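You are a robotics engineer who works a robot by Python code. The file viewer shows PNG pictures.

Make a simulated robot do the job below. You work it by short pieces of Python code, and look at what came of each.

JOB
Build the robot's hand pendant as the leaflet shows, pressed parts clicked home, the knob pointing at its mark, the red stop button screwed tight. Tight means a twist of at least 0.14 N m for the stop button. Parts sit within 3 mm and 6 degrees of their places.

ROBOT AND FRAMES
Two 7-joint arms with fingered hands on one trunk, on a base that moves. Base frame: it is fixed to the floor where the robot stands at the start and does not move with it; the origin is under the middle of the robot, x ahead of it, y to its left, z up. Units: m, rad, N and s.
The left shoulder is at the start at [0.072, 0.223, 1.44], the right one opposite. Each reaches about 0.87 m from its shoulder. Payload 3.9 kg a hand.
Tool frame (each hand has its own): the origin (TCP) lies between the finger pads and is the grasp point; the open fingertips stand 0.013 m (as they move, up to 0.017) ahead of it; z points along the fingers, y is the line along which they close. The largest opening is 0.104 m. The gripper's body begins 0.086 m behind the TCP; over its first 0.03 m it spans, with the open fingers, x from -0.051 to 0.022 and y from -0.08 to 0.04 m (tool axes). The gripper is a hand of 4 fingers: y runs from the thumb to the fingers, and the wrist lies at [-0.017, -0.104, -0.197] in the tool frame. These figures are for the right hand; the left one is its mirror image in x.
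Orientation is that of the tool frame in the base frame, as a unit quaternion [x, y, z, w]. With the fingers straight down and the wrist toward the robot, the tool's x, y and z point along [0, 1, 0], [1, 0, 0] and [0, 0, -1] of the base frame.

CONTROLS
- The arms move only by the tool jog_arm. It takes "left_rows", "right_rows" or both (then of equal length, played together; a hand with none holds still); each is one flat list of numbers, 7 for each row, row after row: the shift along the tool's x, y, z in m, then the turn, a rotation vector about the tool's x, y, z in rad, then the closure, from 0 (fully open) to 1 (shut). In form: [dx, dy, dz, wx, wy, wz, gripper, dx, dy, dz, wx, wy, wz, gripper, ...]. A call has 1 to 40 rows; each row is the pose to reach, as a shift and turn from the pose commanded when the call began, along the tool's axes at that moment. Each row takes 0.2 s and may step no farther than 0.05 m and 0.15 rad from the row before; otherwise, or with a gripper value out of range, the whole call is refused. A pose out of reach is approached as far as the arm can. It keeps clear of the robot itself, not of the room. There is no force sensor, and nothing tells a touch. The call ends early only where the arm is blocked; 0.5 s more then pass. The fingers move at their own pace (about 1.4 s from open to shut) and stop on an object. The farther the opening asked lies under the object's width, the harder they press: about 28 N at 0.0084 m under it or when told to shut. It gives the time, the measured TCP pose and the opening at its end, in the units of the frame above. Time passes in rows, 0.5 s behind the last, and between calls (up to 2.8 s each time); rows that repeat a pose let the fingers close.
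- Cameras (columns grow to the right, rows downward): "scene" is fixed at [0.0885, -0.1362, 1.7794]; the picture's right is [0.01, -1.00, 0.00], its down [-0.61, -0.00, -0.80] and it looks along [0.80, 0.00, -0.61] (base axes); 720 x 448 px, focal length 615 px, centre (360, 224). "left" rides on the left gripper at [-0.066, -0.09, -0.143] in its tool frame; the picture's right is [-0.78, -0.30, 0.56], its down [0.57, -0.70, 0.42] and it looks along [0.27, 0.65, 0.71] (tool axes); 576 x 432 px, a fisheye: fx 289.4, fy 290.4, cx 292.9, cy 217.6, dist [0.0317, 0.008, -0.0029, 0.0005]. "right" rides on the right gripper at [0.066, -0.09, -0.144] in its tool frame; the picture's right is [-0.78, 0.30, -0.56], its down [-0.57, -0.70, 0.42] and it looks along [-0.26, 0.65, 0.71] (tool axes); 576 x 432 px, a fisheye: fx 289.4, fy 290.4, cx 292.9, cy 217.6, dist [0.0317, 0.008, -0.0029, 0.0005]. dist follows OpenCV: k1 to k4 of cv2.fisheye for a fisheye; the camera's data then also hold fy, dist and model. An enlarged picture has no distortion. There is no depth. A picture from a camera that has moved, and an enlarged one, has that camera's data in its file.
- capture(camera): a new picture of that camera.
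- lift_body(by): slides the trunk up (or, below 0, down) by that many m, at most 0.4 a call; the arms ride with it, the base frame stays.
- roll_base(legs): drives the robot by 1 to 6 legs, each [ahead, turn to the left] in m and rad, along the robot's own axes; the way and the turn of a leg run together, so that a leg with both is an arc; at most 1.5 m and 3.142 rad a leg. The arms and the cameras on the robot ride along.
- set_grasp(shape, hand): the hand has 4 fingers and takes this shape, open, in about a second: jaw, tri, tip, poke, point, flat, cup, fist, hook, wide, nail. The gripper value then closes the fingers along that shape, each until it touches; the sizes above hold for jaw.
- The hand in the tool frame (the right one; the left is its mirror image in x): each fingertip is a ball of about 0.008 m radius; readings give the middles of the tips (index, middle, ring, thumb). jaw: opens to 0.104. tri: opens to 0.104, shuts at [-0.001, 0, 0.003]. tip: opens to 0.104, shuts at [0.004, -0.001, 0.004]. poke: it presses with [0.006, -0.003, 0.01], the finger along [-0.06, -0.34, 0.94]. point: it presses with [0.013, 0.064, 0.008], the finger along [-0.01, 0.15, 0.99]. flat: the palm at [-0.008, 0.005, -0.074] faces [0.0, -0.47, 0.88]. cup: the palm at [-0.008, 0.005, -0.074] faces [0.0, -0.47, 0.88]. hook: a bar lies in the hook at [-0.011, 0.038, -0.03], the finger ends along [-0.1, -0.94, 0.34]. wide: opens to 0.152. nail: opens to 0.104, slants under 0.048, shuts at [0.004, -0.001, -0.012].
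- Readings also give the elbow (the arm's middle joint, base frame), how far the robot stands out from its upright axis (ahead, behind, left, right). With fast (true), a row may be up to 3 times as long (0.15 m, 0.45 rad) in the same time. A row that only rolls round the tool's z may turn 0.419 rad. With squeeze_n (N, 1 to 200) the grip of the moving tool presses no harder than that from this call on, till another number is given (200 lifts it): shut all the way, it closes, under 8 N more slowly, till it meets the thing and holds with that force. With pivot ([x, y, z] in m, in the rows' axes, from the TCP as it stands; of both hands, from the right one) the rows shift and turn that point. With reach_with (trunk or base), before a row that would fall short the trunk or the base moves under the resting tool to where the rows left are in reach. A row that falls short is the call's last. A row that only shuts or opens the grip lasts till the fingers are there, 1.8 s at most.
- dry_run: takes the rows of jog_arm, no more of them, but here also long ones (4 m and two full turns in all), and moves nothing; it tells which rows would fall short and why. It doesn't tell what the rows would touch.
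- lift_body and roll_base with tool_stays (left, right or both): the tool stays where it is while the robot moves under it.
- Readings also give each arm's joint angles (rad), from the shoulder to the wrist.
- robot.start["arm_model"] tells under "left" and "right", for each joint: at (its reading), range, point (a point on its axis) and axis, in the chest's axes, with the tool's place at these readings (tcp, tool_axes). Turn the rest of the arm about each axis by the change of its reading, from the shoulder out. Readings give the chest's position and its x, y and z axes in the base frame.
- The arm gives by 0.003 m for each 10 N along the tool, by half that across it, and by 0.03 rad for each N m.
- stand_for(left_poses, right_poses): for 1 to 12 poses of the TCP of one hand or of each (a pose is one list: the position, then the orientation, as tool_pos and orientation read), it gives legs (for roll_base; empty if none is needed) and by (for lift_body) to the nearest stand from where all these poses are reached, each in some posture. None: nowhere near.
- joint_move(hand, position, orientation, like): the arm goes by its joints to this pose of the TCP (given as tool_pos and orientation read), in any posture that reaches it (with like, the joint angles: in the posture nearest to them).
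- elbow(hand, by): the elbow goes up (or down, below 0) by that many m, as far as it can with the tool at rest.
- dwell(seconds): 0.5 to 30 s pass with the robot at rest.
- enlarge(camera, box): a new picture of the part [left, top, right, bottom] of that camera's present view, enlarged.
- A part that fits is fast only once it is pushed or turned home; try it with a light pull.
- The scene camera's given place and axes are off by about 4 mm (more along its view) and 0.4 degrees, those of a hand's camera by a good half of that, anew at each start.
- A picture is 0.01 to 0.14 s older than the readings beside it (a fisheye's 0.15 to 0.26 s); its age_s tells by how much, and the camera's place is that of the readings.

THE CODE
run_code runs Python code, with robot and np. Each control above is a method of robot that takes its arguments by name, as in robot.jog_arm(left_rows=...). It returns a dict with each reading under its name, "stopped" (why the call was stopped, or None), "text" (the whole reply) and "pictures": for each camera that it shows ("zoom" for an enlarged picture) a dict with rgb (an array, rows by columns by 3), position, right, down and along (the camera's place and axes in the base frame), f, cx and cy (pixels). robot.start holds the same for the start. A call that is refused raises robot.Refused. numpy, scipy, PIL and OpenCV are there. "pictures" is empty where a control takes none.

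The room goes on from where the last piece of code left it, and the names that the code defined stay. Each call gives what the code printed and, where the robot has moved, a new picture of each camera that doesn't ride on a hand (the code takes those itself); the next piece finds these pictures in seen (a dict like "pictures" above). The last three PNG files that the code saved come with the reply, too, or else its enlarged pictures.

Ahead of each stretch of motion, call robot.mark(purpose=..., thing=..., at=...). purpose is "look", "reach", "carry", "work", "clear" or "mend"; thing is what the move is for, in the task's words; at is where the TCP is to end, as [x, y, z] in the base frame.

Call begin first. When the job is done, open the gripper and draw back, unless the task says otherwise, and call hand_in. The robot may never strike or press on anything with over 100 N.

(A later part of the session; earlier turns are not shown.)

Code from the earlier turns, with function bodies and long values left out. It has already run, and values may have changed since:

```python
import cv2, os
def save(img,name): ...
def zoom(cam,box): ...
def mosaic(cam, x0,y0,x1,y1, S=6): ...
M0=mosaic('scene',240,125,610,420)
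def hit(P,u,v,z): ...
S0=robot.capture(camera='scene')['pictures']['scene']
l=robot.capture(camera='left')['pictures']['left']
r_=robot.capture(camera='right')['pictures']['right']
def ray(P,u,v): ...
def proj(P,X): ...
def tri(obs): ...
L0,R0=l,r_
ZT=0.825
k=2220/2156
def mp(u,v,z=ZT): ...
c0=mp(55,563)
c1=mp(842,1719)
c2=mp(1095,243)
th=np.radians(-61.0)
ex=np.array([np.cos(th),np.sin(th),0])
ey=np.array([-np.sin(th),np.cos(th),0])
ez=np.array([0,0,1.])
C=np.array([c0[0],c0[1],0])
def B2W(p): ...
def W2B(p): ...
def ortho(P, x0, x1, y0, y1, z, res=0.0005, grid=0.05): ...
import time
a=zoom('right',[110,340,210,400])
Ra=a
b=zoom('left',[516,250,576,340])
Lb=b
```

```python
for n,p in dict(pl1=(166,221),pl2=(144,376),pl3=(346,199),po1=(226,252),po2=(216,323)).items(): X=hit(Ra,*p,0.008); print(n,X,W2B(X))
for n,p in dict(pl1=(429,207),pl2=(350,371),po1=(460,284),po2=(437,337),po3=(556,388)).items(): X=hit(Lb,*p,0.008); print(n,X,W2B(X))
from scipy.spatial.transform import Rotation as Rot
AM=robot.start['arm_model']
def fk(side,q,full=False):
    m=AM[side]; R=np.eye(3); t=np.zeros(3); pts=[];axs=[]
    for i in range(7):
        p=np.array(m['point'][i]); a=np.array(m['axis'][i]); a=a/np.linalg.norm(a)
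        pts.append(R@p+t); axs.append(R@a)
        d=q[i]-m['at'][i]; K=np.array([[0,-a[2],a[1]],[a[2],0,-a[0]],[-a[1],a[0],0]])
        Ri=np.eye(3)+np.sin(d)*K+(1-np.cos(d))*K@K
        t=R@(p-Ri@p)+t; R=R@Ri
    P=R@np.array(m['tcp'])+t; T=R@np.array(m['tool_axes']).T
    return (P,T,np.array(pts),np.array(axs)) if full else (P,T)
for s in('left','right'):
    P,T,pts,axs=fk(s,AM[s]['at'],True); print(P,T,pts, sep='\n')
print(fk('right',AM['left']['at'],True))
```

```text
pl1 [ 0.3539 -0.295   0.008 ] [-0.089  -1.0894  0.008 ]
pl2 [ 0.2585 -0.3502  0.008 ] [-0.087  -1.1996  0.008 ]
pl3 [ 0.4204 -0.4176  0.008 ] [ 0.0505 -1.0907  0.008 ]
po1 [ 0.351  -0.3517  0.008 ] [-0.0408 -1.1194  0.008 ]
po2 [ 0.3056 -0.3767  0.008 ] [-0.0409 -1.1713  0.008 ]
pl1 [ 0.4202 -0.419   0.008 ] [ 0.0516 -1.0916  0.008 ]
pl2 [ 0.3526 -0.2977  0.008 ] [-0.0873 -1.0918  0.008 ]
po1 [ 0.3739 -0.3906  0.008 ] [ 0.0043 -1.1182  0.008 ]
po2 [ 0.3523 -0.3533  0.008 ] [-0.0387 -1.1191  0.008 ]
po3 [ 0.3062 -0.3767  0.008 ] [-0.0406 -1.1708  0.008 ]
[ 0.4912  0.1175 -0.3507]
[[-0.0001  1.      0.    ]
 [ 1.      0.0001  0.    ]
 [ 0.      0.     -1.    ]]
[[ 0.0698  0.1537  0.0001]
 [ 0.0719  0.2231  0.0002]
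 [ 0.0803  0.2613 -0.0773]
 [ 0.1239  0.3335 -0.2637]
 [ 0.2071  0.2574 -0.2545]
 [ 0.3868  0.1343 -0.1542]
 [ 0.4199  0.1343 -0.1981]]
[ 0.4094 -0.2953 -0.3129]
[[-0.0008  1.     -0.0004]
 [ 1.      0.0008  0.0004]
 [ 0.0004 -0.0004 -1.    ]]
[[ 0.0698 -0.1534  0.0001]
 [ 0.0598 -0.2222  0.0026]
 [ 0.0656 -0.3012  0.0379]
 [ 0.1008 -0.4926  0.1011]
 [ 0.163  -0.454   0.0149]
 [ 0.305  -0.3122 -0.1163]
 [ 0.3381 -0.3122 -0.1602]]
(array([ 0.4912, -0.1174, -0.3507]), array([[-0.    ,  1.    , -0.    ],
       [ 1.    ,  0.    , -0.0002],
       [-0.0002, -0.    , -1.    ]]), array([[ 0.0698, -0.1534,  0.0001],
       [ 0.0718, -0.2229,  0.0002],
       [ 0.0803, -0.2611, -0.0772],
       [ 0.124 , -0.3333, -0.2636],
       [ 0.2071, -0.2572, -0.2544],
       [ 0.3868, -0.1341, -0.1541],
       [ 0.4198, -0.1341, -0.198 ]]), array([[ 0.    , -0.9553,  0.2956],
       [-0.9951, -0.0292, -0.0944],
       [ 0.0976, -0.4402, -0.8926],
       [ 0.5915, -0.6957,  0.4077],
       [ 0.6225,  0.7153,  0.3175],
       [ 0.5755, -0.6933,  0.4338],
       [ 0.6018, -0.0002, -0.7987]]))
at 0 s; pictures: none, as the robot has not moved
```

```python
from scipy.optimize import least_squares
RNG=np.array(AM['left']['range'])
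def Rz(a): c,s=np.cos(a),np.sin(a); return np.array([[c,-s,0],[s,c,0],[0,0,1.]])
R_DOWN=np.array([[0,1,0],[1,0,0],[0,0,-1.]])  # columns: tool axes in robot frame
def ik(side,P,T,q0,qn=None,it=60,margin=0.03):
    q=np.array(q0,float)
    for k in range(it):
        p,R,pts,axs=fk(side,q,True)
        e=np.r_[P-p,0.25*Rot.from_matrix(T@R.T).as_rotvec()]
        J=np.vstack([np.cross(axs,p-pts).T,0.25*axs.T])
        Ji=J.T@np.linalg.inv(J@J.T+1e-4*np.eye(6))
        dq=Ji@e
        if qn is not None and k<it-15: dq+=(np.eye(7)-Ji@J)@(qn-q)*0.2
        n=np.abs(dq).max()
        if n>0.3: dq*=0.3/n
        q=np.clip(q+dq,RNG[:,0]+margin,RNG[:,1]-margin)
        if n<1e-4: break
    p,R=fk(side,q)
    return q,np.linalg.norm(P-p),np.linalg.norm(Rot.from_matrix(T@R.T).as_rotvec())
qL0=np.array(AM['left']['at']); qR0=np.array(AM['right']['at'])
post=np.array([[0.351,-0.352],[0.306,-0.377],[0.375,-0.395],[0.33,-0.42]])
def segd(a,b,p):
    t=np.clip((p-a)@(b-a)/max((b-a)@(b-a),1e-9),0,1); return np.linalg.norm(a+t*(b-a)-p)
def post_clear(q):
    P,T,pts,_=fk('right',q,True)
    ch=[pts[1],pts[3],pts[4],pts[5],pts[6],P+T@np.array([-0.015,-0.02,-0.1]),P]
    return [round(min(segd(ch[i][:2],ch[i+1][:2],c) for c in post),3) for i in range(len(ch)-1)],pts[3].round(2),P.round(2)
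for tgt in ([0.40,-0.12,-0.33],[0.36,-0.15,-0.36]):
    q1,e1,e2=ik('right',np.array(tgt),R_DOWN,qL0,qL0)
    print(tgt,q1,e1,e2)
    for s in np.linspace(0,1,11): print(round(s,1),post_clear(qR0+(q1-qR0)*s))
print(robot.dry_run(right_rows=[0.15,-0.03,0,0,0,0,0])['text'])
```

```text
[0.4, -0.12, -0.33] [-0.1171  0.535  -0.7403  2.4257 -0.1765 -1.5285  0.8454] 3.7608987877241066e-05 0.0001117213557184518
0.0 ([np.float64(0.22), np.float64(0.162), np.float64(0.047), np.float64(0.042), np.float64(0.04), np.float64(0.057)], array([ 0.1 , -0.49,  0.1 ]), array([ 0.41, -0.3 , -0.31]))
0.1 ([np.float64(0.234), np.float64(0.18), np.float64(0.05), np.float64(0.04), np.float64(0.037), np.float64(0.052)], array([ 0.08, -0.51,  0.07]), array([ 0.41, -0.3 , -0.32]))
0.2 ([np.float64(0.243), np.float64(0.192), np.float64(0.056), np.float64(0.043), np.float64(0.038), np.float64(0.051)], array([ 0.06, -0.51,  0.03]), array([ 0.42, -0.31, -0.32]))
0.3 ([np.float64(0.25), np.float64(0.199), np.float64(0.065), np.float64(0.051), np.float64(0.044), np.float64(0.054)], array([ 0.05, -0.51, -0.01]), array([ 0.42, -0.3 , -0.33]))
0.4 ([np.float64(0.255), np.float64(0.202), np.float64(0.076), np.float64(0.063), np.float64(0.056), np.float64(0.062)], array([ 0.04, -0.51, -0.06]), array([ 0.42, -0.29, -0.34]))
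0.5 ([np.float64(0.257), np.float64(0.2), np.float64(0.091), np.float64(0.08), np.float64(0.073), np.float64(0.077)], array([ 0.03, -0.49, -0.1 ]), array([ 0.41, -0.28, -0.35]))
0.6 ([np.float64(0.259), np.float64(0.196), np.float64(0.107), np.float64(0.101), np.float64(0.095), np.float64(0.097)], array([ 0.03, -0.48, -0.14]), array([ 0.41, -0.25, -0.35]))
0.7 ([np.float64(0.259), np.float64(0.192), np.float64(0.126), np.float64(0.126), np.float64(0.121), np.float64(0.123)], array([ 0.03, -0.45, -0.17]), array([ 0.41, -0.23, -0.35]))
0.8 ([np.float64(0.258), np.float64(0.191), np.float64(0.147), np.float64(0.155), np.float64(0.151), np.float64(0.152)], array([ 0.04, -0.42, -0.21]), array([ 0.41, -0.19, -0.35]))
0.9 ([np.float64(0.256), np.float64(0.195), np.float64(0.17), np.float64(0.185), np.float64(0.183), np.float64(0.185)], array([ 0.05, -0.39, -0.24]), array([ 0.4 , -0.16, -0.34]))
1.0 ([np.float64(0.251), np.float64(0.206), np.float64(0.194), np.float64(0.216), np.float64(0.216), np.float64(0.219)], array([ 0.06, -0.35, -0.26]), array([ 0.4 , -0.12, -0.33]))
[0.36, -0.15, -0.36] [-0.3428  0.6444 -0.7129  2.4797 -0.2468 -1.3475  0.8595] 6.749040150165884e-05 0.0002777557760246106
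0.0 ([np.float64(0.22), np.float64(0.162), np.float64(0.047), np.float64(0.042), np.float64(0.04), np.float64(0.057)], array([ 0.1 , -0.49,  0.1 ]), array([ 0.41, -0.3 , -0.31]))
0.1 ([np.float64(0.234), np.float64(0.181), np.float64(0.053), np.float64(0.043), np.float64(0.038), np.float64(0.05)], array([ 0.08, -0.5 ,  0.07]), array([ 0.41, -0.3 , -0.32]))
0.2 ([np.float64(0.244), np.float64(0.196), np.float64(0.062), np.float64(0.05), np.float64(0.04), np.float64(0.047)], array([ 0.06, -0.51,  0.03]), array([ 0.4 , -0.3 , -0.33]))
0.3 ([np.float64(0.253), np.float64(0.207), np.float64(0.073), np.float64(0.06), np.float64(0.047), np.float64(0.05)], array([ 0.05, -0.51, -0.  ]), array([ 0.4 , -0.3 , -0.34]))
0.4 ([np.float64(0.26), np.float64(0.216), np.float64(0.086), np.float64(0.073), np.float64(0.057), np.float64(0.058)], array([ 0.03, -0.51, -0.04]), array([ 0.39, -0.29, -0.35]))
0.5 ([np.float64(0.265), np.float64(0.222), np.float64(0.102), np.float64(0.088), np.float64(0.071), np.float64(0.071)], array([ 0.02, -0.5 , -0.08]), array([ 0.38, -0.27, -0.36]))
0.6 ([np.float64(0.27), np.float64(0.226), np.float64(0.119), np.float64(0.106), np.float64(0.089), np.float64(0.089)], array([ 0.01, -0.48, -0.11]), array([ 0.38, -0.25, -0.37]))
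0.7 ([np.float64(0.275), np.float64(0.23), np.float64(0.138), np.float64(0.126), np.float64(0.11), np.float64(0.11)], array([ 0.  , -0.46, -0.15]), array([ 0.37, -0.23, -0.37]))
0.8 ([np.float64(0.279), np.float64(0.234), np.float64(0.158), np.float64(0.148), np.float64(0.135), np.float64(0.135)], array([-0.01, -0.44, -0.18]), array([ 0.37, -0.21, -0.37]))
0.9 ([np.float64(0.282), np.float64(0.24), np.float64(0.179), np.float64(0.172), np.float64(0.161), np.float64(0.161)], array([-0.01, -0.41, -0.21]), array([ 0.36, -0.18, -0.37]))
1.0 ([np.float64(0.286), np.float64(0.249), np.float64(0.201), np.float64(0.195), np.float64(0.187), np.float64(0.187)], array([-0.01, -0.38, -0.23]), array([ 0.36, -0.15, -0.36]))
right hand would fall short: row 1 (row 1: joint 2, 4 at its end (1 is at the shoulder); short by 0.067 m and 0.0 rad; another posture of the arm reaches the last pose; with reach_with the robot looks for a place from which the rows are in reach)
right fingertips at the last pose, as now bent (base frame): [[0.438, -0.133, 1.124], [0.439, -0.156, 1.123], [0.438, -0.18, 1.127], [0.319, -0.145, 1.126]]
at 0 s; pictures: scene
```

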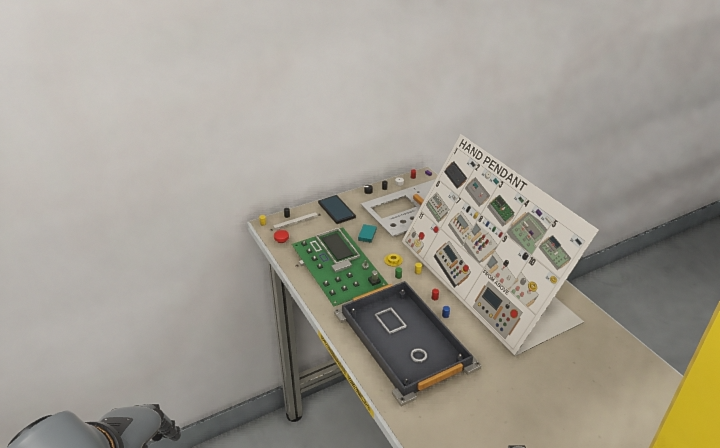

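```python
q=qR0.copy()
for s in np.linspace(0,1,5)[1:]:
    q,e1,e2=ik('right',np.array([0.4094+0.05*s,-0.2953+0.08*s,-0.313]),R_DOWN,q)
    print(q,round(e1,4),np.array(post_clear(q)[0]),post_clear(q)[1])
q1,e1,e2=ik('right',np.array([0.44,-0.14,-0.33]),R_DOWN,qL0,qL0)
for s in np.linspace(0,1,8): c=post_clear(q+(q1-q)*s); print(round(s,1),np.array(c[0]),c[1],c[2])
print(q1)
print(robot.dry_run(right_rows=[0.04,0.025,0,0,0,0,0, 0.08,0.05,0,0,0,0,0])['text'])
# stand analysis
def stand_T(st):
    xs,ys,h,cz=st
    return np.array([xs,ys,cz]),Rz(np.radians(h))
def toolR(psi,roll=0,pitch=0):
    # bench frame; psi = heading of tool y; roll about tool y ; pitch about tool x
    return Rz(np.radians(psi))@R_DOWN@Rot.from_euler('yx',[roll,pitch],degrees=True).as_matrix()
def reach(side,st,Pb,Tb,q0=None):
    o,R=stand_T(st)
    q,e1,e2=ik(side,R.T@(np.array(Pb)-o),R.T@Tb,qL0 if q0 is None else q0,qL0)
    P,T,pts,_=fk(side,q,True)
    return q,e1+0.2*e2,(pts@R.T+o)
items=dict(purple=(0.53,-0.033),red=(0.483,-0.026),knob=(0.335,-0.028),disp=(0.22,-0.063),blk=(0.095,-0.025),yel=(0.027,-0.027),stop=(0.045,-0.11),pcb=(0.125,-0.275),cover=(0.433,-0.15),caseL=(0.09,-0.43),caseR=(0.19,-0.62))
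for st in [(-0.22,-0.45,0,1.30),(-0.22,-0.45,0,1.22),(-0.25,-0.45,10,1.25),(-0.2,-0.42,-10,1.3)]:
    print(st)
    for n,p in items.items():
        ok=[]
        for psi in range(-90,121,15):
            q,e,pts=reach('left',st,[p[0],p[1],0.85],toolR(psi))
            if e<0.002: ok.append('%d(%.2f)'%(psi,pts[3][1]))
        print('  ',n,' '.join(ok))
```

```text
[-0.8191  2.194   0.0755  2.4104  0.1355 -0.5907  1.9947] 0.0 [0.184 0.122 0.045 0.06  0.06  0.08 ] [ 0.14 -0.47  0.13]
[-0.9097  2.3108  0.1997  2.3817  0.1563 -0.6033  2.0959] 0.0 [0.152 0.09  0.042 0.08  0.081 0.103] [ 0.17 -0.45  0.14]
[-0.9601  2.4121  0.2882  2.3535  0.1977 -0.6162  2.1627] 0.0 [0.122 0.062 0.038 0.1   0.103 0.127] [ 0.2  -0.43  0.14]
[-0.9918  2.5047  0.3598  2.3229  0.2499 -0.6258  2.2098] 0.0 [0.095 0.039 0.033 0.12  0.126 0.15 ] [ 0.22 -0.41  0.15]
0.0 [0.095 0.039 0.033 0.12  0.126 0.15 ] [ 0.22 -0.41  0.15] [ 0.46 -0.22 -0.31]
0.1 [0.174 0.103 0.025 0.058 0.065 0.107] [ 0.15 -0.46  0.13] [ 0.49 -0.31 -0.28]
0.3 [0.227 0.161 0.014 0.012 0.028 0.067] [ 0.09 -0.5   0.09] [ 0.48 -0.38 -0.26]
0.4 [0.253 0.198 0.012 0.011 0.016 0.045] [ 0.05 -0.51  0.02] [ 0.46 -0.42 -0.28]
0.6 [0.263 0.208 0.028 0.004 0.007 0.034] [ 0.02 -0.5  -0.06] [ 0.44 -0.4  -0.31]
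0.7 [0.263 0.193 0.061 0.038 0.037 0.058] [ 0.02 -0.47 -0.14] [ 0.44 -0.35 -0.34]
0.9 [0.255 0.172 0.109 0.11  0.109 0.115] [ 0.04 -0.42 -0.21] [ 0.44 -0.25 -0.35]
1.0 [0.228 0.176 0.164 0.195 0.196 0.209] [ 0.08 -0.35 -0.26] [ 0.44 -0.14 -0.33]
[-0.0482  0.5315 -0.6294  2.3482 -0.0539 -1.4987  0.7905]
every row is in reach
right fingertips at the last pose, as now bent (base frame): [[0.518, -0.203, 1.123], [0.519, -0.226, 1.122], [0.518, -0.25, 1.126], [0.399, -0.215, 1.126]]
(-0.22, -0.45, 0, 1.3)
   purple 
   red -15(-0.10) 0(-0.09) 15(-0.09) 30(-0.10) 45(-0.12) 60(-0.14)
   knob -90(-0.08) -75(-0.07) -60(-0.06) -45(-0.06) -30(-0.05) -15(-0.03) 0(-0.02) 15(-0.04) 30(-0.06) 45(-0.08) 60(-0.09) 75(-0.11) 90(-0.12) 105(-0.14) 120(-0.15)
   disp -90(-0.06) -75(-0.06) -60(-0.06) -45(-0.06) -30(-0.04) -15(-0.00) 0(-0.02) 15(-0.06) 30(-0.08) 45(-0.10) 60(-0.11) 75(-0.13) 90(-0.14) 105(-0.16)
   blk -90(-0.06) -75(-0.08) -60(-0.09) -45(-0.10) -30(0.06) -15(0.05) 0(-0.03) 15(-0.08) 30(-0.12) 45(-0.14) 60(-0.15) 75(-0.16) 90(-0.16) 105(-0.18) 120(-0.19)
   yel -90(-0.08) -75(-0.10) -60(0.06) -45(0.05) 15(-0.10) 30(-0.15) 45(-0.18) 60(-0.19) 75(-0.19) 90(-0.19) 105(-0.20) 120(-0.21)
   stop -90(-0.09) -75(-0.10) -60(0.06) -45(0.06) -30(0.04) -15(-0.01) 0(-0.07) 15(-0.12) 30(-0.15) 45(-0.16) 60(-0.16) 75(-0.17) 90(-0.19) 105(-0.21) 120(-0.23)
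   pcb -90(-0.05) -75(-0.02) -60(0.04) -45(0.03) -30(-0.00) -15(-0.04) 0(-0.07) 15(-0.09) 30(-0.11) 45(-0.14) 60(-0.17) 75(-0.20) 90(-0.23)
   cover -60(-0.12) -45(-0.11) -30(-0.09) -15(-0.08) 0(-0.09) 15(-0.10) 30(-0.12) 45(-0.14) 60(-0.16) 75(-0.18) 90(-0.20) 105(-0.23)
   caseL -90(-0.05) -75(-0.03) -60(-0.04) -45(-0.06) -30(-0.08) -15(-0.10) 0(-0.13) 15(-0.15) 30(-0.18) 45(-0.21) 60(-0.25)
   caseR -90(-0.23) -75(-0.22) -60(-0.22) -45(-0.23) -30(-0.25) -15(-0.27) 0(-0.29) 15(-0.32) 30(-0.35)
(-0.22, -0.45, 0, 1.22)
   purple 0(-0.10) 15(-0.10) 30(-0.11) 45(-0.13) 60(-0.16)
   red -30(-0.09) -15(-0.07) 0(-0.07) 15(-0.07) 30(-0.08) 45(-0.10) 60(-0.12) 75(-0.14) 90(-0.17)
   knob -90(-0.06) -75(-0.05) -60(-0.05) -45(-0.05) -30(-0.04) -15(-0.03) 0(-0.03) 15(-0.04) 30(-0.05) 45(-0.07) 60(-0.09) 75(-0.10) 90(-0.12) 105(-0.13)
   disp -90(-0.05) -75(-0.06) -60(-0.06) -45(-0.06) -30(-0.05) -15(-0.04) 0(-0.05) 15(-0.06) 30(-0.08) 45(-0.10) 60(-0.11) 75(-0.13) 90(-0.15)
   blk -90(-0.06) -75(-0.08) -60(-0.09) -45(-0.11) -30(-0.12) -15(-0.11) 0(-0.10) 15(-0.11) 30(-0.13) 45(-0.15) 60(-0.16) 75(-0.16) 90(-0.17) 105(-0.18)
   yel -90(-0.08) -75(-0.11) -60(-0.13) -45(-0.15) -30(-0.16) -15(-0.17) 75(-0.20) 90(-0.20) 105(-0.21)
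   stop -90(-0.10) -75(-0.12) -60(-0.14) 75(-0.18) 90(-0.19) 105(-0.23)
   pcb -90(-0.06) -75(-0.05) 15(-0.09) 30(-0.11) 45(-0.14) 60(-0.18) 90(-0.31)
   cover -75(-0.12) -60(-0.10) -45(-0.09) -30(-0.07) -15(-0.07) 0(-0.07) 15(-0.09) 30(-0.11) 45(-0.13) 60(-0.15) 75(-0.17) 90(-0.19) 105(-0.20) 120(-0.23)
   caseL -90(-0.05) -75(-0.04) -60(-0.04) -45(-0.06) -30(-0.08) -15(-0.10) 0(-0.13) 15(-0.16) 30(-0.20) 45(-0.23) 60(-0.29) 75(-0.35)
   caseR -90(-0.23) -75(-0.22) -60(-0.22) -45(-0.24) -30(-0.25) -15(-0.28) 0(-0.30) 15(-0.33) 30(-0.35)
(-0.25, -0.45, 10, 1.25)
   purple 
   red 
   knob -60(-0.07) -45(-0.06) -30(-0.05) -15(-0.04) 0(-0.04) 15(-0.05) 30(-0.06) 45(-0.08) 60(-0.10) 75(-0.11) 90(-0.13) 105(-0.14) 120(-0.16)
   disp -90(-0.05) -75(-0.05) -60(-0.05) -45(-0.05) -30(-0.03) -15(-0.02) 0(-0.03) 15(-0.05) 30(-0.07) 45(-0.09) 60(-0.11) 75(-0.12) 90(-0.14) 105(-0.15)
   blk -90(-0.04) -75(-0.05) -60(-0.06) -45(-0.07) -30(-0.07) -15(-0.05) 0(-0.05) 15(-0.07) 30(-0.09) 45(-0.11) 60(-0.12) 75(-0.13) 90(-0.15) 105(-0.16)
   yel -90(-0.06) -75(-0.07) -60(-0.09) -45(-0.10) -30(-0.11) -15(-0.10) 0(-0.08) 15(-0.10) 30(-0.13) 45(-0.14) 60(-0.15) 75(-0.16) 90(-0.17) 105(-0.18)
   stop -90(-0.07) -75(-0.08) -60(-0.09) -45(-0.09) -30(-0.06) -15(-0.03) 0(-0.06) 15(-0.10) 30(-0.12) 45(-0.13) 60(-0.14) 75(-0.16) 90(-0.18)
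   pcb -90(-0.07) -75(-0.05) -60(-0.03) -45(-0.01) -30(-0.02) -15(-0.05) 0(-0.08) 15(-0.11) 30(-0.13) 45(-0.16) 60(-0.19) 75(-0.22)
   cover -45(-0.13) -30(-0.12) -15(-0.11) 0(-0.11) 15(-0.12) 30(-0.14) 45(-0.16) 60(-0.18) 75(-0.21)
   caseL -90(-0.09) -75(-0.07) -60(-0.07) -45(-0.08) -30(-0.10) -15(-0.13) 0(-0.16) 15(-0.18) 30(-0.21) 45(-0.24) 60(-0.28)
   caseR -90(-0.26) -75(-0.25) -60(-0.24) -45(-0.25) -30(-0.27) -15(-0.29) 0(-0.31) 15(-0.34)
(-0.2, -0.42, -10, 1.3)
   purple -15(-0.07) 0(-0.06) 15(-0.07) 30(-0.08) 45(-0.10) 60(-0.12) 75(-0.15)
   red -45(-0.07) -30(-0.06) -15(-0.04) 0(-0.03) 15(-0.04) 30(-0.06) 45(-0.08) 60(-0.09) 75(-0.11) 90(-0.13) 105(-0.16)
   knob -90(-0.04) -75(-0.04) -60(-0.04) -45(-0.04) -30(-0.02) -15(0.00) 0(0.00) 15(-0.02) 30(-0.05) 45(-0.06) 60(-0.08) 75(-0.09) 90(-0.11) 105(-0.12) 120(-0.14)
   disp -90(-0.04) -75(-0.05) -60(-0.05) -45(-0.05) -30(0.08) -15(0.03) 0(-0.02) 15(-0.05) 30(-0.08) 45(-0.09) 60(-0.10) 75(-0.12) 90(-0.14) 105(-0.15)
   blk -90(-0.06) -75(0.08) 15(-0.08) 30(-0.13) 45(-0.15) 60(-0.15) 75(-0.16) 90(-0.16) 105(-0.18) 120(-0.19)
   yel 75(-0.19) 90(-0.19) 105(-0.20) 120(-0.22)
   stop -90(0.06) 60(-0.13) 75(-0.14) 90(-0.16) 105(-0.19) 120(-0.22)
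   pcb -90(-0.00) -75(0.07) -60(0.07) -45(0.05) -30(0.02) -15(-0.02) 0(-0.03) 15(-0.05) 30(-0.07) 45(-0.10) 60(-0.13) 75(-0.17) 90(-0.21)
   cover -90(-0.10) -75(-0.09) -60(-0.08) -45(-0.06) -30(-0.04) -15(-0.03) 0(-0.05) 15(-0.07) 30(-0.09) 45(-0.11) 60(-0.13) 75(-0.15) 90(-0.17) 105(-0.19) 120(-0.20)
   caseL -90(-0.01) -75(-0.00) -60(-0.02) -45(-0.03) -30(-0.05) -15(-0.07) 0(-0.10) 15(-0.13) 30(-0.16) 45(-0.19) 60(-0.22)
   caseR -90(-0.20) -75(-0.19) -60(-0.20) -45(-0.21) -30(-0.23) -15(-0.25) 0(-0.28) 15(-0.31) 30(-0.33) 45(-0.36)
at 0 s; pictures: scene
```

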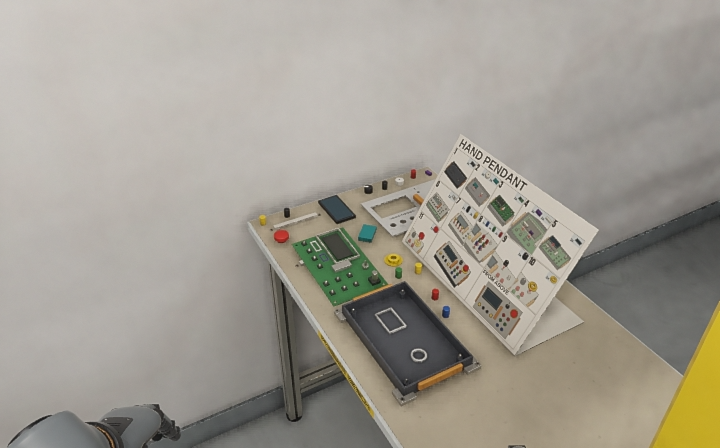

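```python
def show(r,keys=('stopped','time_s','robot x, y, heading','stands out','chest position','left_tool_pos','left_elbow','right_tool_pos','right_elbow')):
    for k in keys: print(k,r.get(k))
robot.mark(purpose='reach',thing='pendant bench (clear of the fence post first)',at=[0.34,-0.17,1.126])
r=robot.roll_base(legs=[[-0.16,0.33]])
show(r); print(r['pictures'].keys())
S1=robot.capture(camera='scene')['pictures']['scene']
print({k:v for k,v in S1.items() if k!='rgb'})
```

```text
stopped None
time_s 2.0
robot x, y, heading [-0.1557, -0.0226, 0.324]
stands out [0.568, 0.236, 0.409, 0.571]
chest position [-0.1559, -0.0255, 1.44]
left_tool_pos [0.2724, 0.2444, 1.0886]
left_elbow [-0.1446, 0.3315, 1.1731]
right_tool_pos [0.3277, -0.1726, 1.127]
right_elbow [0.0961, -0.4616, 1.5391]
dict_keys([])
{'position': array([ 0.0885, -0.1362,  1.7794]), 'right': array([ 0.0056, -1.    ,  0.    ]), 'down': array([-0.606 , -0.0034, -0.7955]), 'along': array([ 0.7955,  0.0045, -0.606 ]), 'f': 615.4, 'cx': 360.0, 'cy': 224.0, 'age_s': 0.068}
at 2 s; pictures: scene
```

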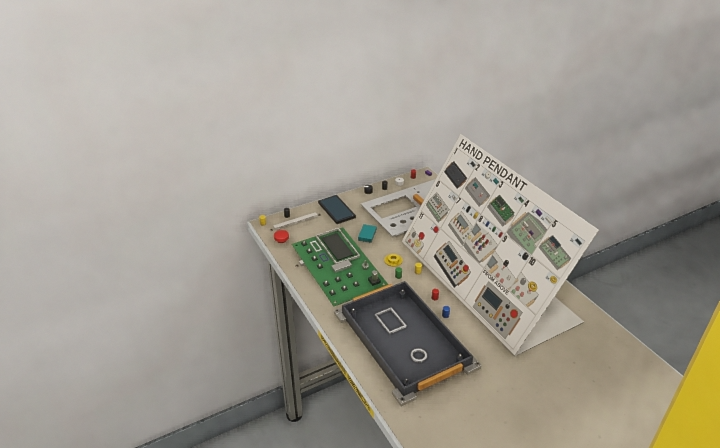

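```python
last=r
def chestT(r):
    return np.array(r['chest position']),np.array(r['chest axes']).T
o,Rc=chestT(last); print(o,Rc, W2B(o))
postw=np.array([[0.351,-0.352],[0.306,-0.377],[0.375,-0.395],[0.33,-0.42]])
post=(np.c_[postw,np.zeros(4)]-o)@Rc; post=post[:,:2]; print(post)
qR=np.array(last['right_joint angles'])
for qh in ([-0.3,0.45,0,0.9,0,0,0],[-0.35,0.5,-0.2,1.0,0,-0.3,0.8],[-0.45,0.5,-0.3,1.1,0,-0.4,1.0]):
    qh=np.array(qh,float)
    P,T,pts,_=fk('right',qh,True); print(qh,P,T,pts,sep='\n')
    for s in np.linspace(0,1,8): c=post_clear(qR+(qh-qR)*s); print(round(s,1),np.array(c[0]),c[1],c[2])
L1=robot.capture(camera='left')['pictures']['left']; R1=robot.capture(camera='right')['pictures']['right']
save(np.hstack([L1['rgb'],R1['rgb']]),'lr.png')
```

```text
[-0.1559 -0.0255  1.44  ] [[ 0.9471 -0.321  -0.0005]
 [ 0.321   0.9471  0.0001]
 [ 0.0005 -0.0002  1.    ]] [-0.5718 -1.4046  1.44  ]
[[ 0.3746 -0.4717]
 [ 0.3239 -0.4809]
 [ 0.3835 -0.5201]
 [ 0.3328 -0.5293]]
[-0.3   0.45  0.    0.9   0.    0.    0.  ]
[ 0.2743 -0.591  -0.6916]
[[-0.0443  0.9981 -0.0425]
 [ 0.9024  0.0217 -0.4304]
 [-0.4287 -0.0574 -0.9016]]
[[ 0.0698 -0.1534  0.0001]
 [ 0.0637 -0.2227  0.001 ]
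 [ 0.0384 -0.2593 -0.0734]
 [ 0.0078 -0.3474 -0.2556]
 [ 0.0451 -0.3916 -0.3527]
 [ 0.1792 -0.5238 -0.5012]
 [ 0.2103 -0.542  -0.5427]]
0.0 [0.224 0.163 0.133 0.164 0.161 0.162] [ 0.1  -0.49  0.1 ] [ 0.41 -0.3  -0.31]
0.1 [0.254 0.171 0.082 0.094 0.094 0.115] [ 0.07 -0.51  0.05] [ 0.47 -0.37 -0.31]
0.3 [0.276 0.187 0.025 0.025 0.035 0.092] [ 0.05 -0.51 -0.01] [ 0.51 -0.46 -0.31]
0.4 [0.293 0.206 0.018 0.002 0.015 0.08 ] [ 0.03 -0.5  -0.07] [ 0.51 -0.54 -0.34]
0.6 [0.306 0.225 0.033 0.033 0.059 0.091] [ 0.01 -0.48 -0.12] [ 0.48 -0.62 -0.4 ]
0.7 [0.318 0.243 0.073 0.072 0.077 0.108] [ 0.   -0.45 -0.18] [ 0.43 -0.66 -0.48]
0.9 [0.329 0.264 0.108 0.091 0.085 0.09 ] [ 0.   -0.4  -0.22] [ 0.35 -0.65 -0.58]
1.0 [0.343 0.293 0.151 0.123 0.08  0.08 ] [ 0.01 -0.35 -0.26] [ 0.27 -0.59 -0.69]
[-0.35  0.5  -0.2   1.    0.   -0.3   0.8 ]
[ 0.2351 -0.5233 -0.7217]
[[ 0.4763  0.8487 -0.2297]
 [ 0.8707 -0.4916 -0.0108]
 [-0.1221 -0.1948 -0.9732]]
[[ 0.0698 -0.1534  0.0001]
 [ 0.0628 -0.2226  0.0013]
 [ 0.0336 -0.2627 -0.0699]
 [-0.0073 -0.3539 -0.2484]
 [ 0.0332 -0.387  -0.3487]
 [ 0.1836 -0.4844 -0.5079]
 [ 0.2016 -0.5012 -0.5571]]
0.0 [0.224 0.163 0.133 0.164 0.161 0.162] [ 0.1  -0.49  0.1 ] [ 0.41 -0.3  -0.31]
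0.1 [0.254 0.174 0.087 0.095 0.094 0.106] [ 0.07 -0.51  0.05] [ 0.46 -0.37 -0.32]
0.3 [0.277 0.192 0.036 0.029 0.029 0.072] [ 0.04 -0.51 -0.01] [ 0.48 -0.45 -0.34]
0.4 [0.295 0.213 0.012 0.015 0.012 0.053] [ 0.02 -0.5  -0.06] [ 0.48 -0.53 -0.38]
0.6 [0.31  0.233 0.017 0.01  0.028 0.059] [ 0.01 -0.48 -0.12] [ 0.44 -0.58 -0.45]
0.7 [0.324 0.254 0.057 0.045 0.045 0.072] [-0.   -0.45 -0.17] [ 0.39 -0.61 -0.53]
0.9 [0.337 0.276 0.1   0.079 0.062 0.061] [-0.01 -0.41 -0.21] [ 0.31 -0.59 -0.63]
1.0 [0.352 0.306 0.14  0.124 0.099 0.098] [-0.01 -0.35 -0.25] [ 0.24 -0.52 -0.72]
[-0.45  0.5  -0.3   1.1   0.   -0.4   1.  ]
[ 0.1779 -0.4685 -0.7379]
[[ 0.5798  0.7558 -0.3044]
 [ 0.8099 -0.5755  0.1136]
 [-0.0894 -0.3124 -0.9457]]
[[ 0.0698 -0.1534  0.0001]
 [ 0.0609 -0.2224  0.0021]
 [ 0.0239 -0.2614 -0.066 ]
 [-0.0374 -0.3486 -0.2406]
 [ 0.     -0.3712 -0.3449]
 [ 0.1491 -0.4443 -0.5179]
 [ 0.1607 -0.4584 -0.5698]]
0.0 [0.224 0.163 0.133 0.164 0.161 0.162] [ 0.1  -0.49  0.1 ] [ 0.41 -0.3  -0.31]
0.1 [0.255 0.177 0.092 0.097 0.096 0.103] [ 0.07 -0.51  0.05] [ 0.45 -0.37 -0.33]
0.3 [0.28  0.199 0.047 0.034 0.032 0.056] [ 0.04 -0.51 -0.01] [ 0.46 -0.44 -0.36]
0.4 [0.301 0.224 0.006 0.002 0.018 0.028] [ 0.02 -0.5  -0.06] [ 0.44 -0.51 -0.41]
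0.6 [0.32  0.25  0.043 0.011 0.002 0.032] [-0.01 -0.48 -0.12] [ 0.4  -0.55 -0.48]
0.7 [0.337 0.277 0.082 0.057 0.037 0.035] [-0.02 -0.45 -0.17] [ 0.34 -0.56 -0.57]
0.9 [0.353 0.307 0.123 0.109 0.08  0.072] [-0.03 -0.4  -0.21] [ 0.26 -0.54 -0.66]
1.0 [0.366 0.342 0.179 0.165 0.139 0.139] [-0.04 -0.35 -0.24] [ 0.18 -0.47 -0.74]
at 2 s; pictures: lr.png
```

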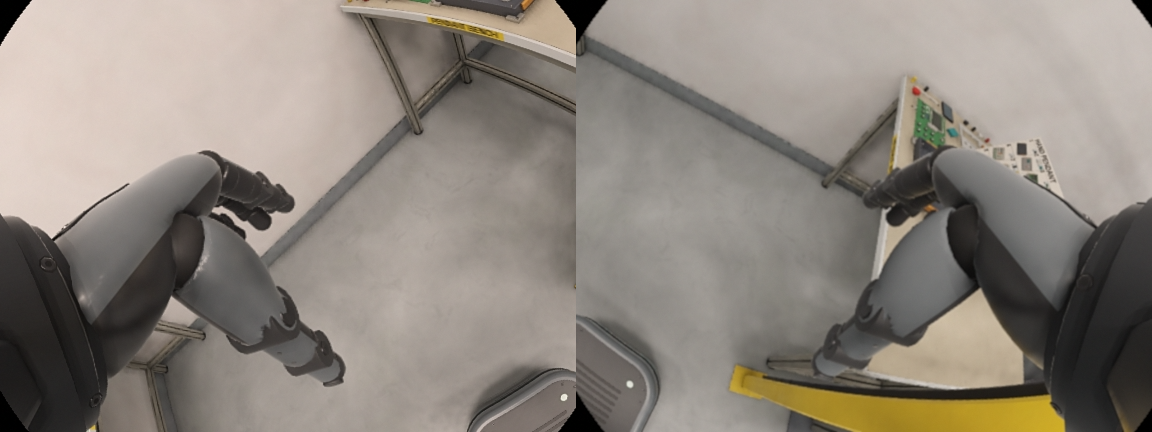

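```python
for p in [(205,337),(163,368),(160,322),(95,428)]: print(p,W2B(hit(L1,*p,0.02)))
print(W2B(hit(R1,5,52,0.02)))
print('legs',[W2B(hit(L1,*p,0.02)) for p in [(420,133),(468,82)]])
print('wall',[W2B(hit(L1,*p,0.0)) for p in [(270,268),(340,195),(408,130)]])
rng=np.random.default_rng(0)
best=[]
for i in range(4000):
    qh=np.array([rng.uniform(-0.9,0.1),rng.uniform(-0.05,0.4),rng.uniform(-1.0,0.3),rng.uniform(0.4,1.5),rng.uniform(-1,1),rng.uniform(-0.8,0.2),rng.uniform(0,1.8)])
    P,T,pts,_=fk('right',qh,True)
    if not(-0.1<P[0]<0.12 and -0.36<P[1]<-0.27 and P[2]<-0.65 and pts[3][1]>-0.33 and pts[5][1]>-0.36 and pts[5][1]<-0.26): continue
    c=min(min(post_clear(qR+(qh-qR)*s)[0]) for s in np.linspace(0,1,12))
    best.append((c,qh,P,T[:,2]))
best.sort(key=lambda b:-b[0])
for b in best[:8]: print(b)
```

```text
(205, 337) [-1.71   -0.0491  0.02  ]
(163, 368) [-2.2204 -0.0092  0.02  ]
(160, 322) [-2.1428  0.3556  0.02  ]
(95, 428) [-3.6746 -0.0164  0.02  ]
[-1.7262 -0.0248  0.02  ]
legs [array([ 0.0429, -0.0429,  0.02  ]), array([ 0.5065, -0.0317,  0.02  ])]
wall [array([-1.0875,  0.0223,  0.    ]), array([-0.511 ,  0.0566,  0.    ]), array([0.0311, 0.0492, 0.    ])]
(np.float64(0.024), array([-0.7962,  0.3417, -0.3092,  1.3397, -0.5836, -0.0329,  0.2736]), array([ 0.1128, -0.3329, -0.7115]), array([-0.0843, -0.3237, -0.9424]))
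(np.float64(0.022), array([-0.6902,  0.3788, -0.4577,  1.277 ,  0.2062, -0.1361,  0.0715]), array([ 0.0771, -0.2832, -0.7546]), array([-0.2919,  0.0304, -0.956 ]))
(np.float64(0.017), array([-0.8463,  0.3143, -0.2388,  1.4186,  0.3153, -0.3239,  0.9537]), array([ 0.05  , -0.3146, -0.7205]), array([-0.1097,  0.5352, -0.8376]))
(np.float64(0.014), array([-0.7775,  0.3282, -0.3517,  1.3455,  0.2128, -0.33  ,  1.2217]), array([ 0.0597, -0.2784, -0.7376]), array([-0.104 ,  0.5918, -0.7994]))
(np.float64(0.013), array([-0.1589,  0.3047, -0.8798,  0.4867, -0.138 , -0.3741,  1.0773]), array([ 0.0816, -0.3545, -0.8326]), array([-0.6362, -0.1441, -0.7579]))
(np.float64(0.013), array([-0.7309, -0.0449,  0.2382,  1.0432,  0.8989, -0.0056,  0.6464]), array([-0.0142, -0.3542, -0.7706]), array([ 0.4323,  0.3065, -0.848 ]))
(np.float64(0.012), array([-0.7408,  0.1873, -0.381 ,  1.0386, -0.5453, -0.4621,  0.5876]), array([-0.0616, -0.2997, -0.7694]), array([-0.6471, -0.2399, -0.7237]))
(np.float64(0.012), array([-0.8203,  0.187 , -0.175 ,  1.3193,  0.6808,  0.1555,  0.1916]), array([ 0.0937, -0.3217, -0.725 ]), array([ 0.1621,  0.2965, -0.9412]))
at 2 s; pictures: none, as the robot has not moved
```

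```python
def quat(R): return [float(x) for x in Rot.from_matrix(R).as_quat()]
def fl(x): return [float(v) for v in x]
q1,e1,e2=ik('right',np.array([0.36,-0.17,-0.40]),R_DOWN,qL0,np.array([-0.3,0.3,-0.4,2.2,0,-1.3,0.8]))
print(q1,e1)
cl=[post_clear(qR+(q1-qR)*s) for s in np.linspace(0,1,8)]
for c in cl: print(np.array(c[0]),c[1],c[2])
assert min(min(c[0]) for c in cl)>0.11
P,T=fk('right',q1)
robot.mark(purpose='reach',thing='pendant bench (right elbow in, to pass the fence post)',at=fl(o+Rc@P))
r=robot.joint_move(hand='right',position=fl(o+Rc@P),orientation=quat(Rc@T),like=fl(q1))
show(r); print(r['right_joint angles']); last=r
```

```text
[-0.4958  0.4848 -0.5986  2.377  -0.2773 -1.1739  0.6779] 4.222874381393291e-05
[0.224 0.163 0.133 0.164 0.161 0.162] [ 0.1  -0.49  0.1 ] [ 0.41 -0.3  -0.31]
[0.256 0.19  0.141 0.162 0.155 0.156] [ 0.07 -0.51  0.05] [ 0.4  -0.3  -0.33]
[0.283 0.216 0.156 0.168 0.158 0.158] [ 0.04 -0.51 -0.01] [ 0.4  -0.3  -0.35]
[0.306 0.242 0.176 0.18  0.17  0.17 ] [ 0.01 -0.5  -0.07] [ 0.39 -0.29 -0.37]
[0.327 0.267 0.202 0.201 0.19  0.19 ] [-0.02 -0.48 -0.12] [ 0.38 -0.27 -0.38]
[0.346 0.293 0.231 0.229 0.218 0.218] [-0.03 -0.44 -0.17] [ 0.37 -0.24 -0.4 ]
[0.362 0.322 0.264 0.262 0.252 0.252] [-0.05 -0.39 -0.21] [ 0.36 -0.21 -0.4 ]
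[0.37  0.354 0.299 0.296 0.289 0.289] [-0.05 -0.34 -0.24] [ 0.36 -0.17 -0.4 ]
stopped None
time_s 5.3
robot x, y, heading [-0.1556, -0.0226, 0.325]
stands out [0.569, 0.236, 0.408, 0.407]
chest position [-0.1548, -0.0261, 1.4384]
left_tool_pos [0.2727, 0.2434, 1.0895]
left_elbow [-0.1462, 0.3302, 1.1761]
right_tool_pos [0.2397, -0.0709, 1.0403]
right_elbow [-0.0983, -0.3609, 1.2007]
[-0.499, 0.48, -0.599, 2.382, -0.281, -1.18, 0.672]
at 5 s; pictures: scene
```

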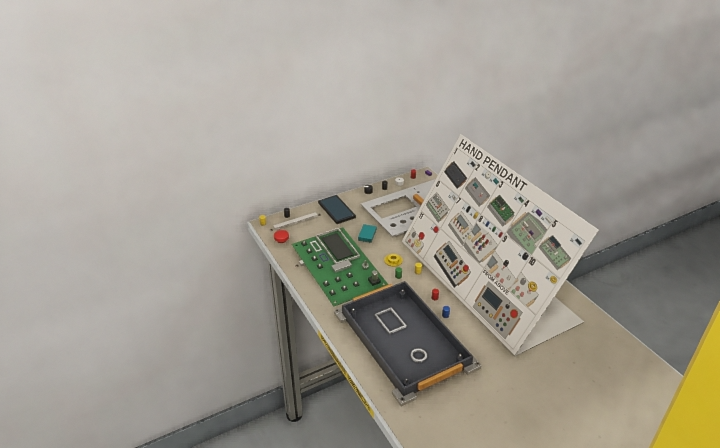

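```python
def fkb(side,Q):
    m=AM[side]; N=len(Q); R=np.tile(np.eye(3),(N,1,1)); t=np.zeros((N,3)); pts=np.zeros((N,7,3));axs=np.zeros((N,7,3))
    for i in range(7):
        p=np.array(m['point'][i]); a=np.array(m['axis'][i]); a=a/np.linalg.norm(a)
        pts[:,i]=R@p+t; axs[:,i]=R@a
        d=Q[:,i]-m['at'][i]; K=np.array([[0,-a[2],a[1]],[a[2],0,-a[0]],[-a[1],a[0],0]])
        Ri=np.eye(3)+np.sin(d)[:,None,None]*K+(1-np.cos(d))[:,None,None]*(K@K)
        t=np.einsum('nij,nj->ni',R,p-Ri@p)+t; R=R@Ri
    return R@np.array(m['tcp'])+t,R@np.array(m['tool_axes']).T,pts,axs
def ikb(side,P,T,q3,it=35,q0=None):
    N=len(P); Q=np.tile(np.array([0.4,0.45,-0.6,1.6,0,-1.1,0.8]) if q0 is None else q0,(N,1)); Q[:,2]=q3
    for k in range(it):
        p,R,pts,axs=fkb(side,Q)
        e=np.c_[P-p,0.25*Rot.from_matrix(T@R.transpose(0,2,1)).as_rotvec()]
        J=np.concatenate([np.cross(axs,p[:,None]-pts),0.25*axs],2).transpose(0,2,1); J[:,:,2]=0
        dq=np.einsum('nji,nj->ni',J,np.linalg.solve(J@J.transpose(0,2,1)+2e-4*np.eye(6),e[...,None])[...,0])
        n=np.abs(dq).max(1,keepdims=True); dq*=np.minimum(1,0.4/np.maximum(n,1e-9))
        Q=np.clip(Q+dq,RNG[:,0]+0.08,RNG[:,1]-0.06)
    p,R,pts,axs=fkb(side,Q)
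    err=np.linalg.norm(np.c_[P-p,0.25*Rot.from_matrix(T@R.transpose(0,2,1)).as_rotvec()],axis=1)
    return Q,err,pts
Q3=np.linspace(-1.9,0.7,9)
req=[('purple',.53,-.033,.835,5),('red',.483,-.026,.85,45),('buzz',.43,-.033,.835,45),('knob',.335,-.028,.84,45),('disp',.22,-.063,.835,0),('blk',.095,-.025,.85,45),('yel',.027,-.027,.85,45),('yel75',.027,-.027,.85,75),('stop',.045,-.11,.84,30),('pcb0',.125,-.275,.85,0),('pcb90',.125,-.275,.85,-90),('cov',.433,-.15,.84,0),('covhi',.433,-.15,.90,0),('covP',.135,-.54,.875,-90),('pcbP',.135,-.535,.86,0),('cL',.09,-.43,.89,0),('cLhi',.09,-.43,.95,-20),('cR',.19,-.62,.89,-60),('cR2',.19,-.62,.89,20),('cR3',.08,-.60,.89,-30)]
def test(st,req=req):
    o,R=stand_T(st)
    P=np.array([R.T@(np.array(q[1:4])-o) for q in req]); T=np.array([R.T@toolR(q[4]) for q in req])
    Q,err,pts=ikb('left',np.repeat(P,len(Q3),0),np.repeat(T,len(Q3),0),np.tile(Q3,len(req)))
    pb=pts@R.T+o
    ok=(err<0.002)&(pb[:,3,1]<-0.075)&(pb[:,3,2]>0.95)&(pts[:,3,1]>0.16)
    return ok.reshape(len(req),-1).sum(1)
print([q[0] for q in req])
t0=time.time()
for h in (0,-15):
  for xs in (-0.2,-0.26):
    for ys in (-0.46,-0.52):
      for cz in (1.22,1.30,1.38):
        print((xs,ys,h,cz),test((xs,ys,h,cz)))
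print(time.time()-t0)
```

```text
['purple', 'red', 'buzz', 'knob', 'disp', 'blk', 'yel', 'yel75', 'stop', 'pcb0', 'pcb90', 'cov', 'covhi', 'covP', 'pcbP', 'cL', 'cLhi', 'cR', 'cR2', 'cR3']
(-0.2, -0.46, 0, 1.22) [5 4 4 0 0 0 0 0 0 0 0 3 2 4 2 1 0 3 1 2]
(-0.2, -0.46, 0, 1.3) [6 5 4 2 2 1 1 1 1 1 0 3 3 4 3 2 0 4 1 3]
(-0.2, -0.46, 0, 1.38) [0 8 6 4 2 1 1 2 1 1 2 5 3 4 3 4 1 4 0 3]
(-0.2, -0.52, 0, 1.22) [9 9 5 2 1 1 1 1 0 0 1 4 4 4 2 0 0 3 2 2]
(-0.2, -0.52, 0, 1.3) [0 9 9 4 3 2 1 1 1 1 1 7 5 5 4 3 0 4 3 3]
(-0.2, -0.52, 0, 1.38) [0 0 9 5 4 3 2 3 2 2 2 9 8 5 4 4 1 4 3 3]
(-0.26, -0.46, 0, 1.22) [0 9 4 3 0 1 0 1 0 0 0 4 3 4 3 1 0 4 1 2]
(-0.26, -0.46, 0, 1.3) [0 1 7 4 2 1 1 1 1 1 2 5 5 5 3 3 1 4 1 3]
(-0.26, -0.46, 0, 1.38) [0 0 0 5 3 1 1 2 1 1 2 9 7 5 4 4 1 4 0 3]
(-0.26, -0.52, 0, 1.22) [0 8 9 4 0 0 1 0 1 1 1 9 6 4 3 0 0 4 3 3]
(-0.26, -0.52, 0, 1.3) [0 0 9 5 3 2 2 2 1 1 2 9 9 5 4 4 0 4 3 3]
(-0.26, -0.52, 0, 1.38) [0 0 0 9 4 3 3 3 2 2 3 9 9 5 4 4 2 4 3 4]
(-0.2, -0.46, -15, 1.22) [3 3 3 0 1 0 0 0 0 0 0 2 2 4 2 0 0 4 1 2]
(-0.2, -0.46, -15, 1.3) [5 4 3 3 2 0 0 0 0 0 1 3 3 5 4 2 0 4 3 3]
(-0.2, -0.46, -15, 1.38) [0 9 4 3 3 2 0 1 0 1 1 4 3 5 4 4 1 4 3 3]
(-0.2, -0.52, -15, 1.22) [9 8 4 1 1 1 0 0 0 0 2 3 2 0 2 0 0 4 1 0]
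(-0.2, -0.52, -15, 1.3) [9 9 7 3 2 2 0 1 0 1 1 6 4 5 4 1 0 5 4 3]
(-0.2, -0.52, -15, 1.38) [0 9 9 5 3 3 1 2 0 1 2 7 7 5 4 5 2 5 4 4]
(-0.26, -0.46, -15, 1.22) [9 4 3 1 1 1 0 0 0 0 0 3 3 5 3 0 0 4 2 3]
(-0.26, -0.46, -15, 1.3) [0 9 4 3 2 1 0 1 1 1 1 4 3 5 4 2 0 5 4 4]
(-0.26, -0.46, -15, 1.38) [0 1 9 4 3 2 1 1 1 1 2 9 4 5 4 4 0 5 4 4]
(-0.26, -0.52, -15, 1.22) [0 9 9 3 0 2 1 2 1 0 2 7 5 5 3 0 0 4 2 1]
(-0.26, -0.52, -15, 1.3) [0 9 9 5 2 2 2 1 0 1 1 9 9 6 4 2 0 5 4 4]
(-0.26, -0.52, -15, 1.38) [0 0 9 9 3 3 3 2 2 2 3 8 8 6 5 5 2 5 4 4]
3.3569228649139404
at 5 s; pictures: none, as the robot has not moved
```

```python
def simlegs(x,y,h,legs,n=12):
    out=[(x,y,h)]
    for s,a in legs:
        for i in range(n):
            x+=s/n*np.cos(h+a/n/2); y+=s/n*np.sin(h+a/n/2); h+=a/n; out.append((x,y,h))
    return np.array(out)
o,Rc=chestT(last); b=W2B(o); h0=np.arctan2(Rc[1,0],Rc[0,0])-th
print(b,np.degrees(h0))
a=np.radians(20)-h0
legs=[[0.74,0.0],[0.19*abs(a),float(a)]]
tr=simlegs(b[0],b[1],h0,legs)
body=np.array([[0.569,0.17],[0.569,0.09],[0.12,0.41],[-0.05,-0.41],[0.44,-0.22],[-0.24,0.25],[-0.24,-0.25]])
mx=-9;mp_=9
for x,y,h in tr:
    p=body@Rz(h)[:2,:2].T+[x,y]; mx=max(mx,p[:,1].max()); mp_=min(mp_,np.linalg.norm(p-[-0.04,-1.145],axis=1).min())
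print(tr[-1],'max y',mx,'post',mp_)
assert mx<-0.025
robot.mark(purpose='reach',thing='pendant bench',at=fl(B2W([0.11,-0.25,1.088])))
r=robot.roll_base(legs=legs); show(r); last=r
o,Rc=chestT(last); print(W2B(o),np.degrees(np.arctan2(Rc[1,0],Rc[0,0])-th))
L2=robot.capture(camera='left')['pictures']['left']; R2=robot.capture(camera='right')['pictures']['right']
save(np.hstack([L2['rgb'],R2['rgb']]),'lr.png')
```

```text
[-0.5708 -1.404   1.4384] 79.76468942327014
[-0.3173 -0.5309  0.3491] max y -0.03664601445014615 post 0.07245409183808997
stopped None
time_s 12.3
robot x, y, heading [0.7261, 0.1736, -0.697]
stands out [0.569, 0.24, 0.408, 0.407]
chest position [0.7239, 0.1761, 1.4377]
left_tool_pos [1.1762, -0.048, 1.0881]
left_elbow [1.0306, 0.3521, 1.1745]
right_tool_pos [0.8905, -0.1853, 1.0389]
right_elbow [0.4695, -0.0466, 1.2]
[-0.3216 -0.5374  1.4377] 21.11153300658566
at 12 s; pictures: scene, lr.png
```

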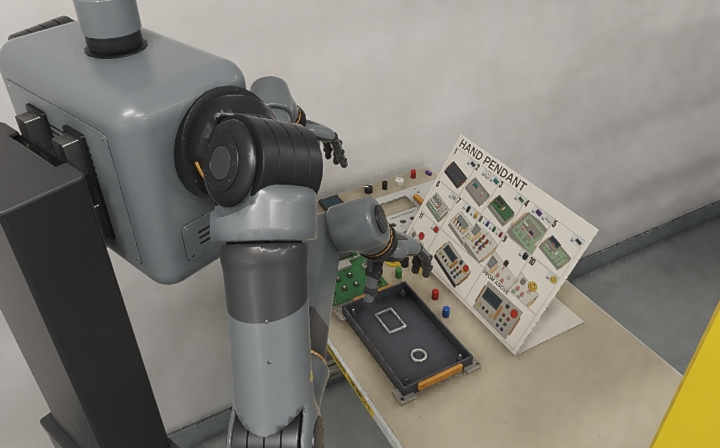

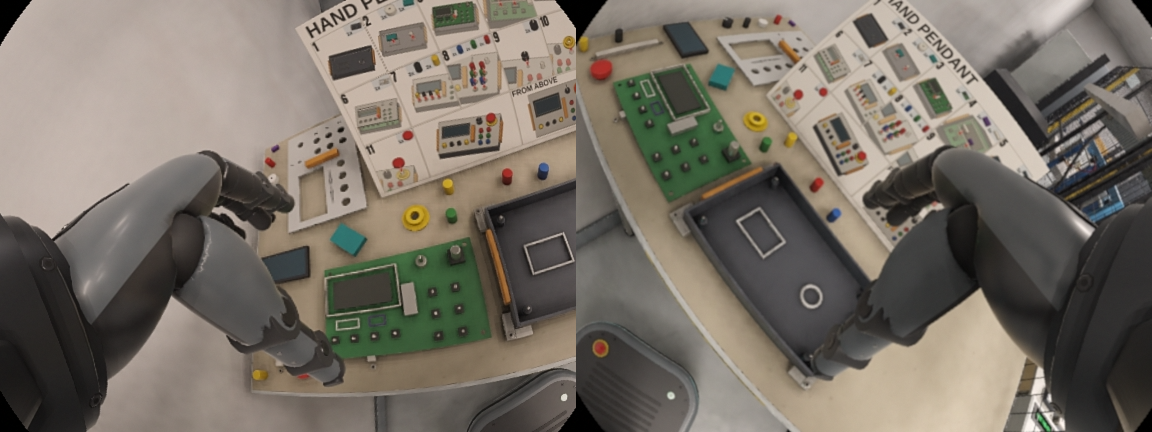

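```python
def nop(P): return {k:v for k,v in P.items() if k!='rgb'}
Z2={}
for n,(c,box) in dict(a=('left',[250,100,400,250]),b=('left',[315,225,495,375]),c=('left',[380,150,576,260]),d=('right',[80,150,310,400]),e=('right',[0,10,230,210]),f=('left',[240,230,380,400])).items():
    Z2[n]=zoom(c,box)
save(np.hstack([Z2[n]['rgb'] for n in 'abc']),'z1.png'); save(np.hstack([Z2[n]['rgb'] for n in 'def']),'z2.png')
```

```text
at 12 s; pictures: z1.png, z2.png
```

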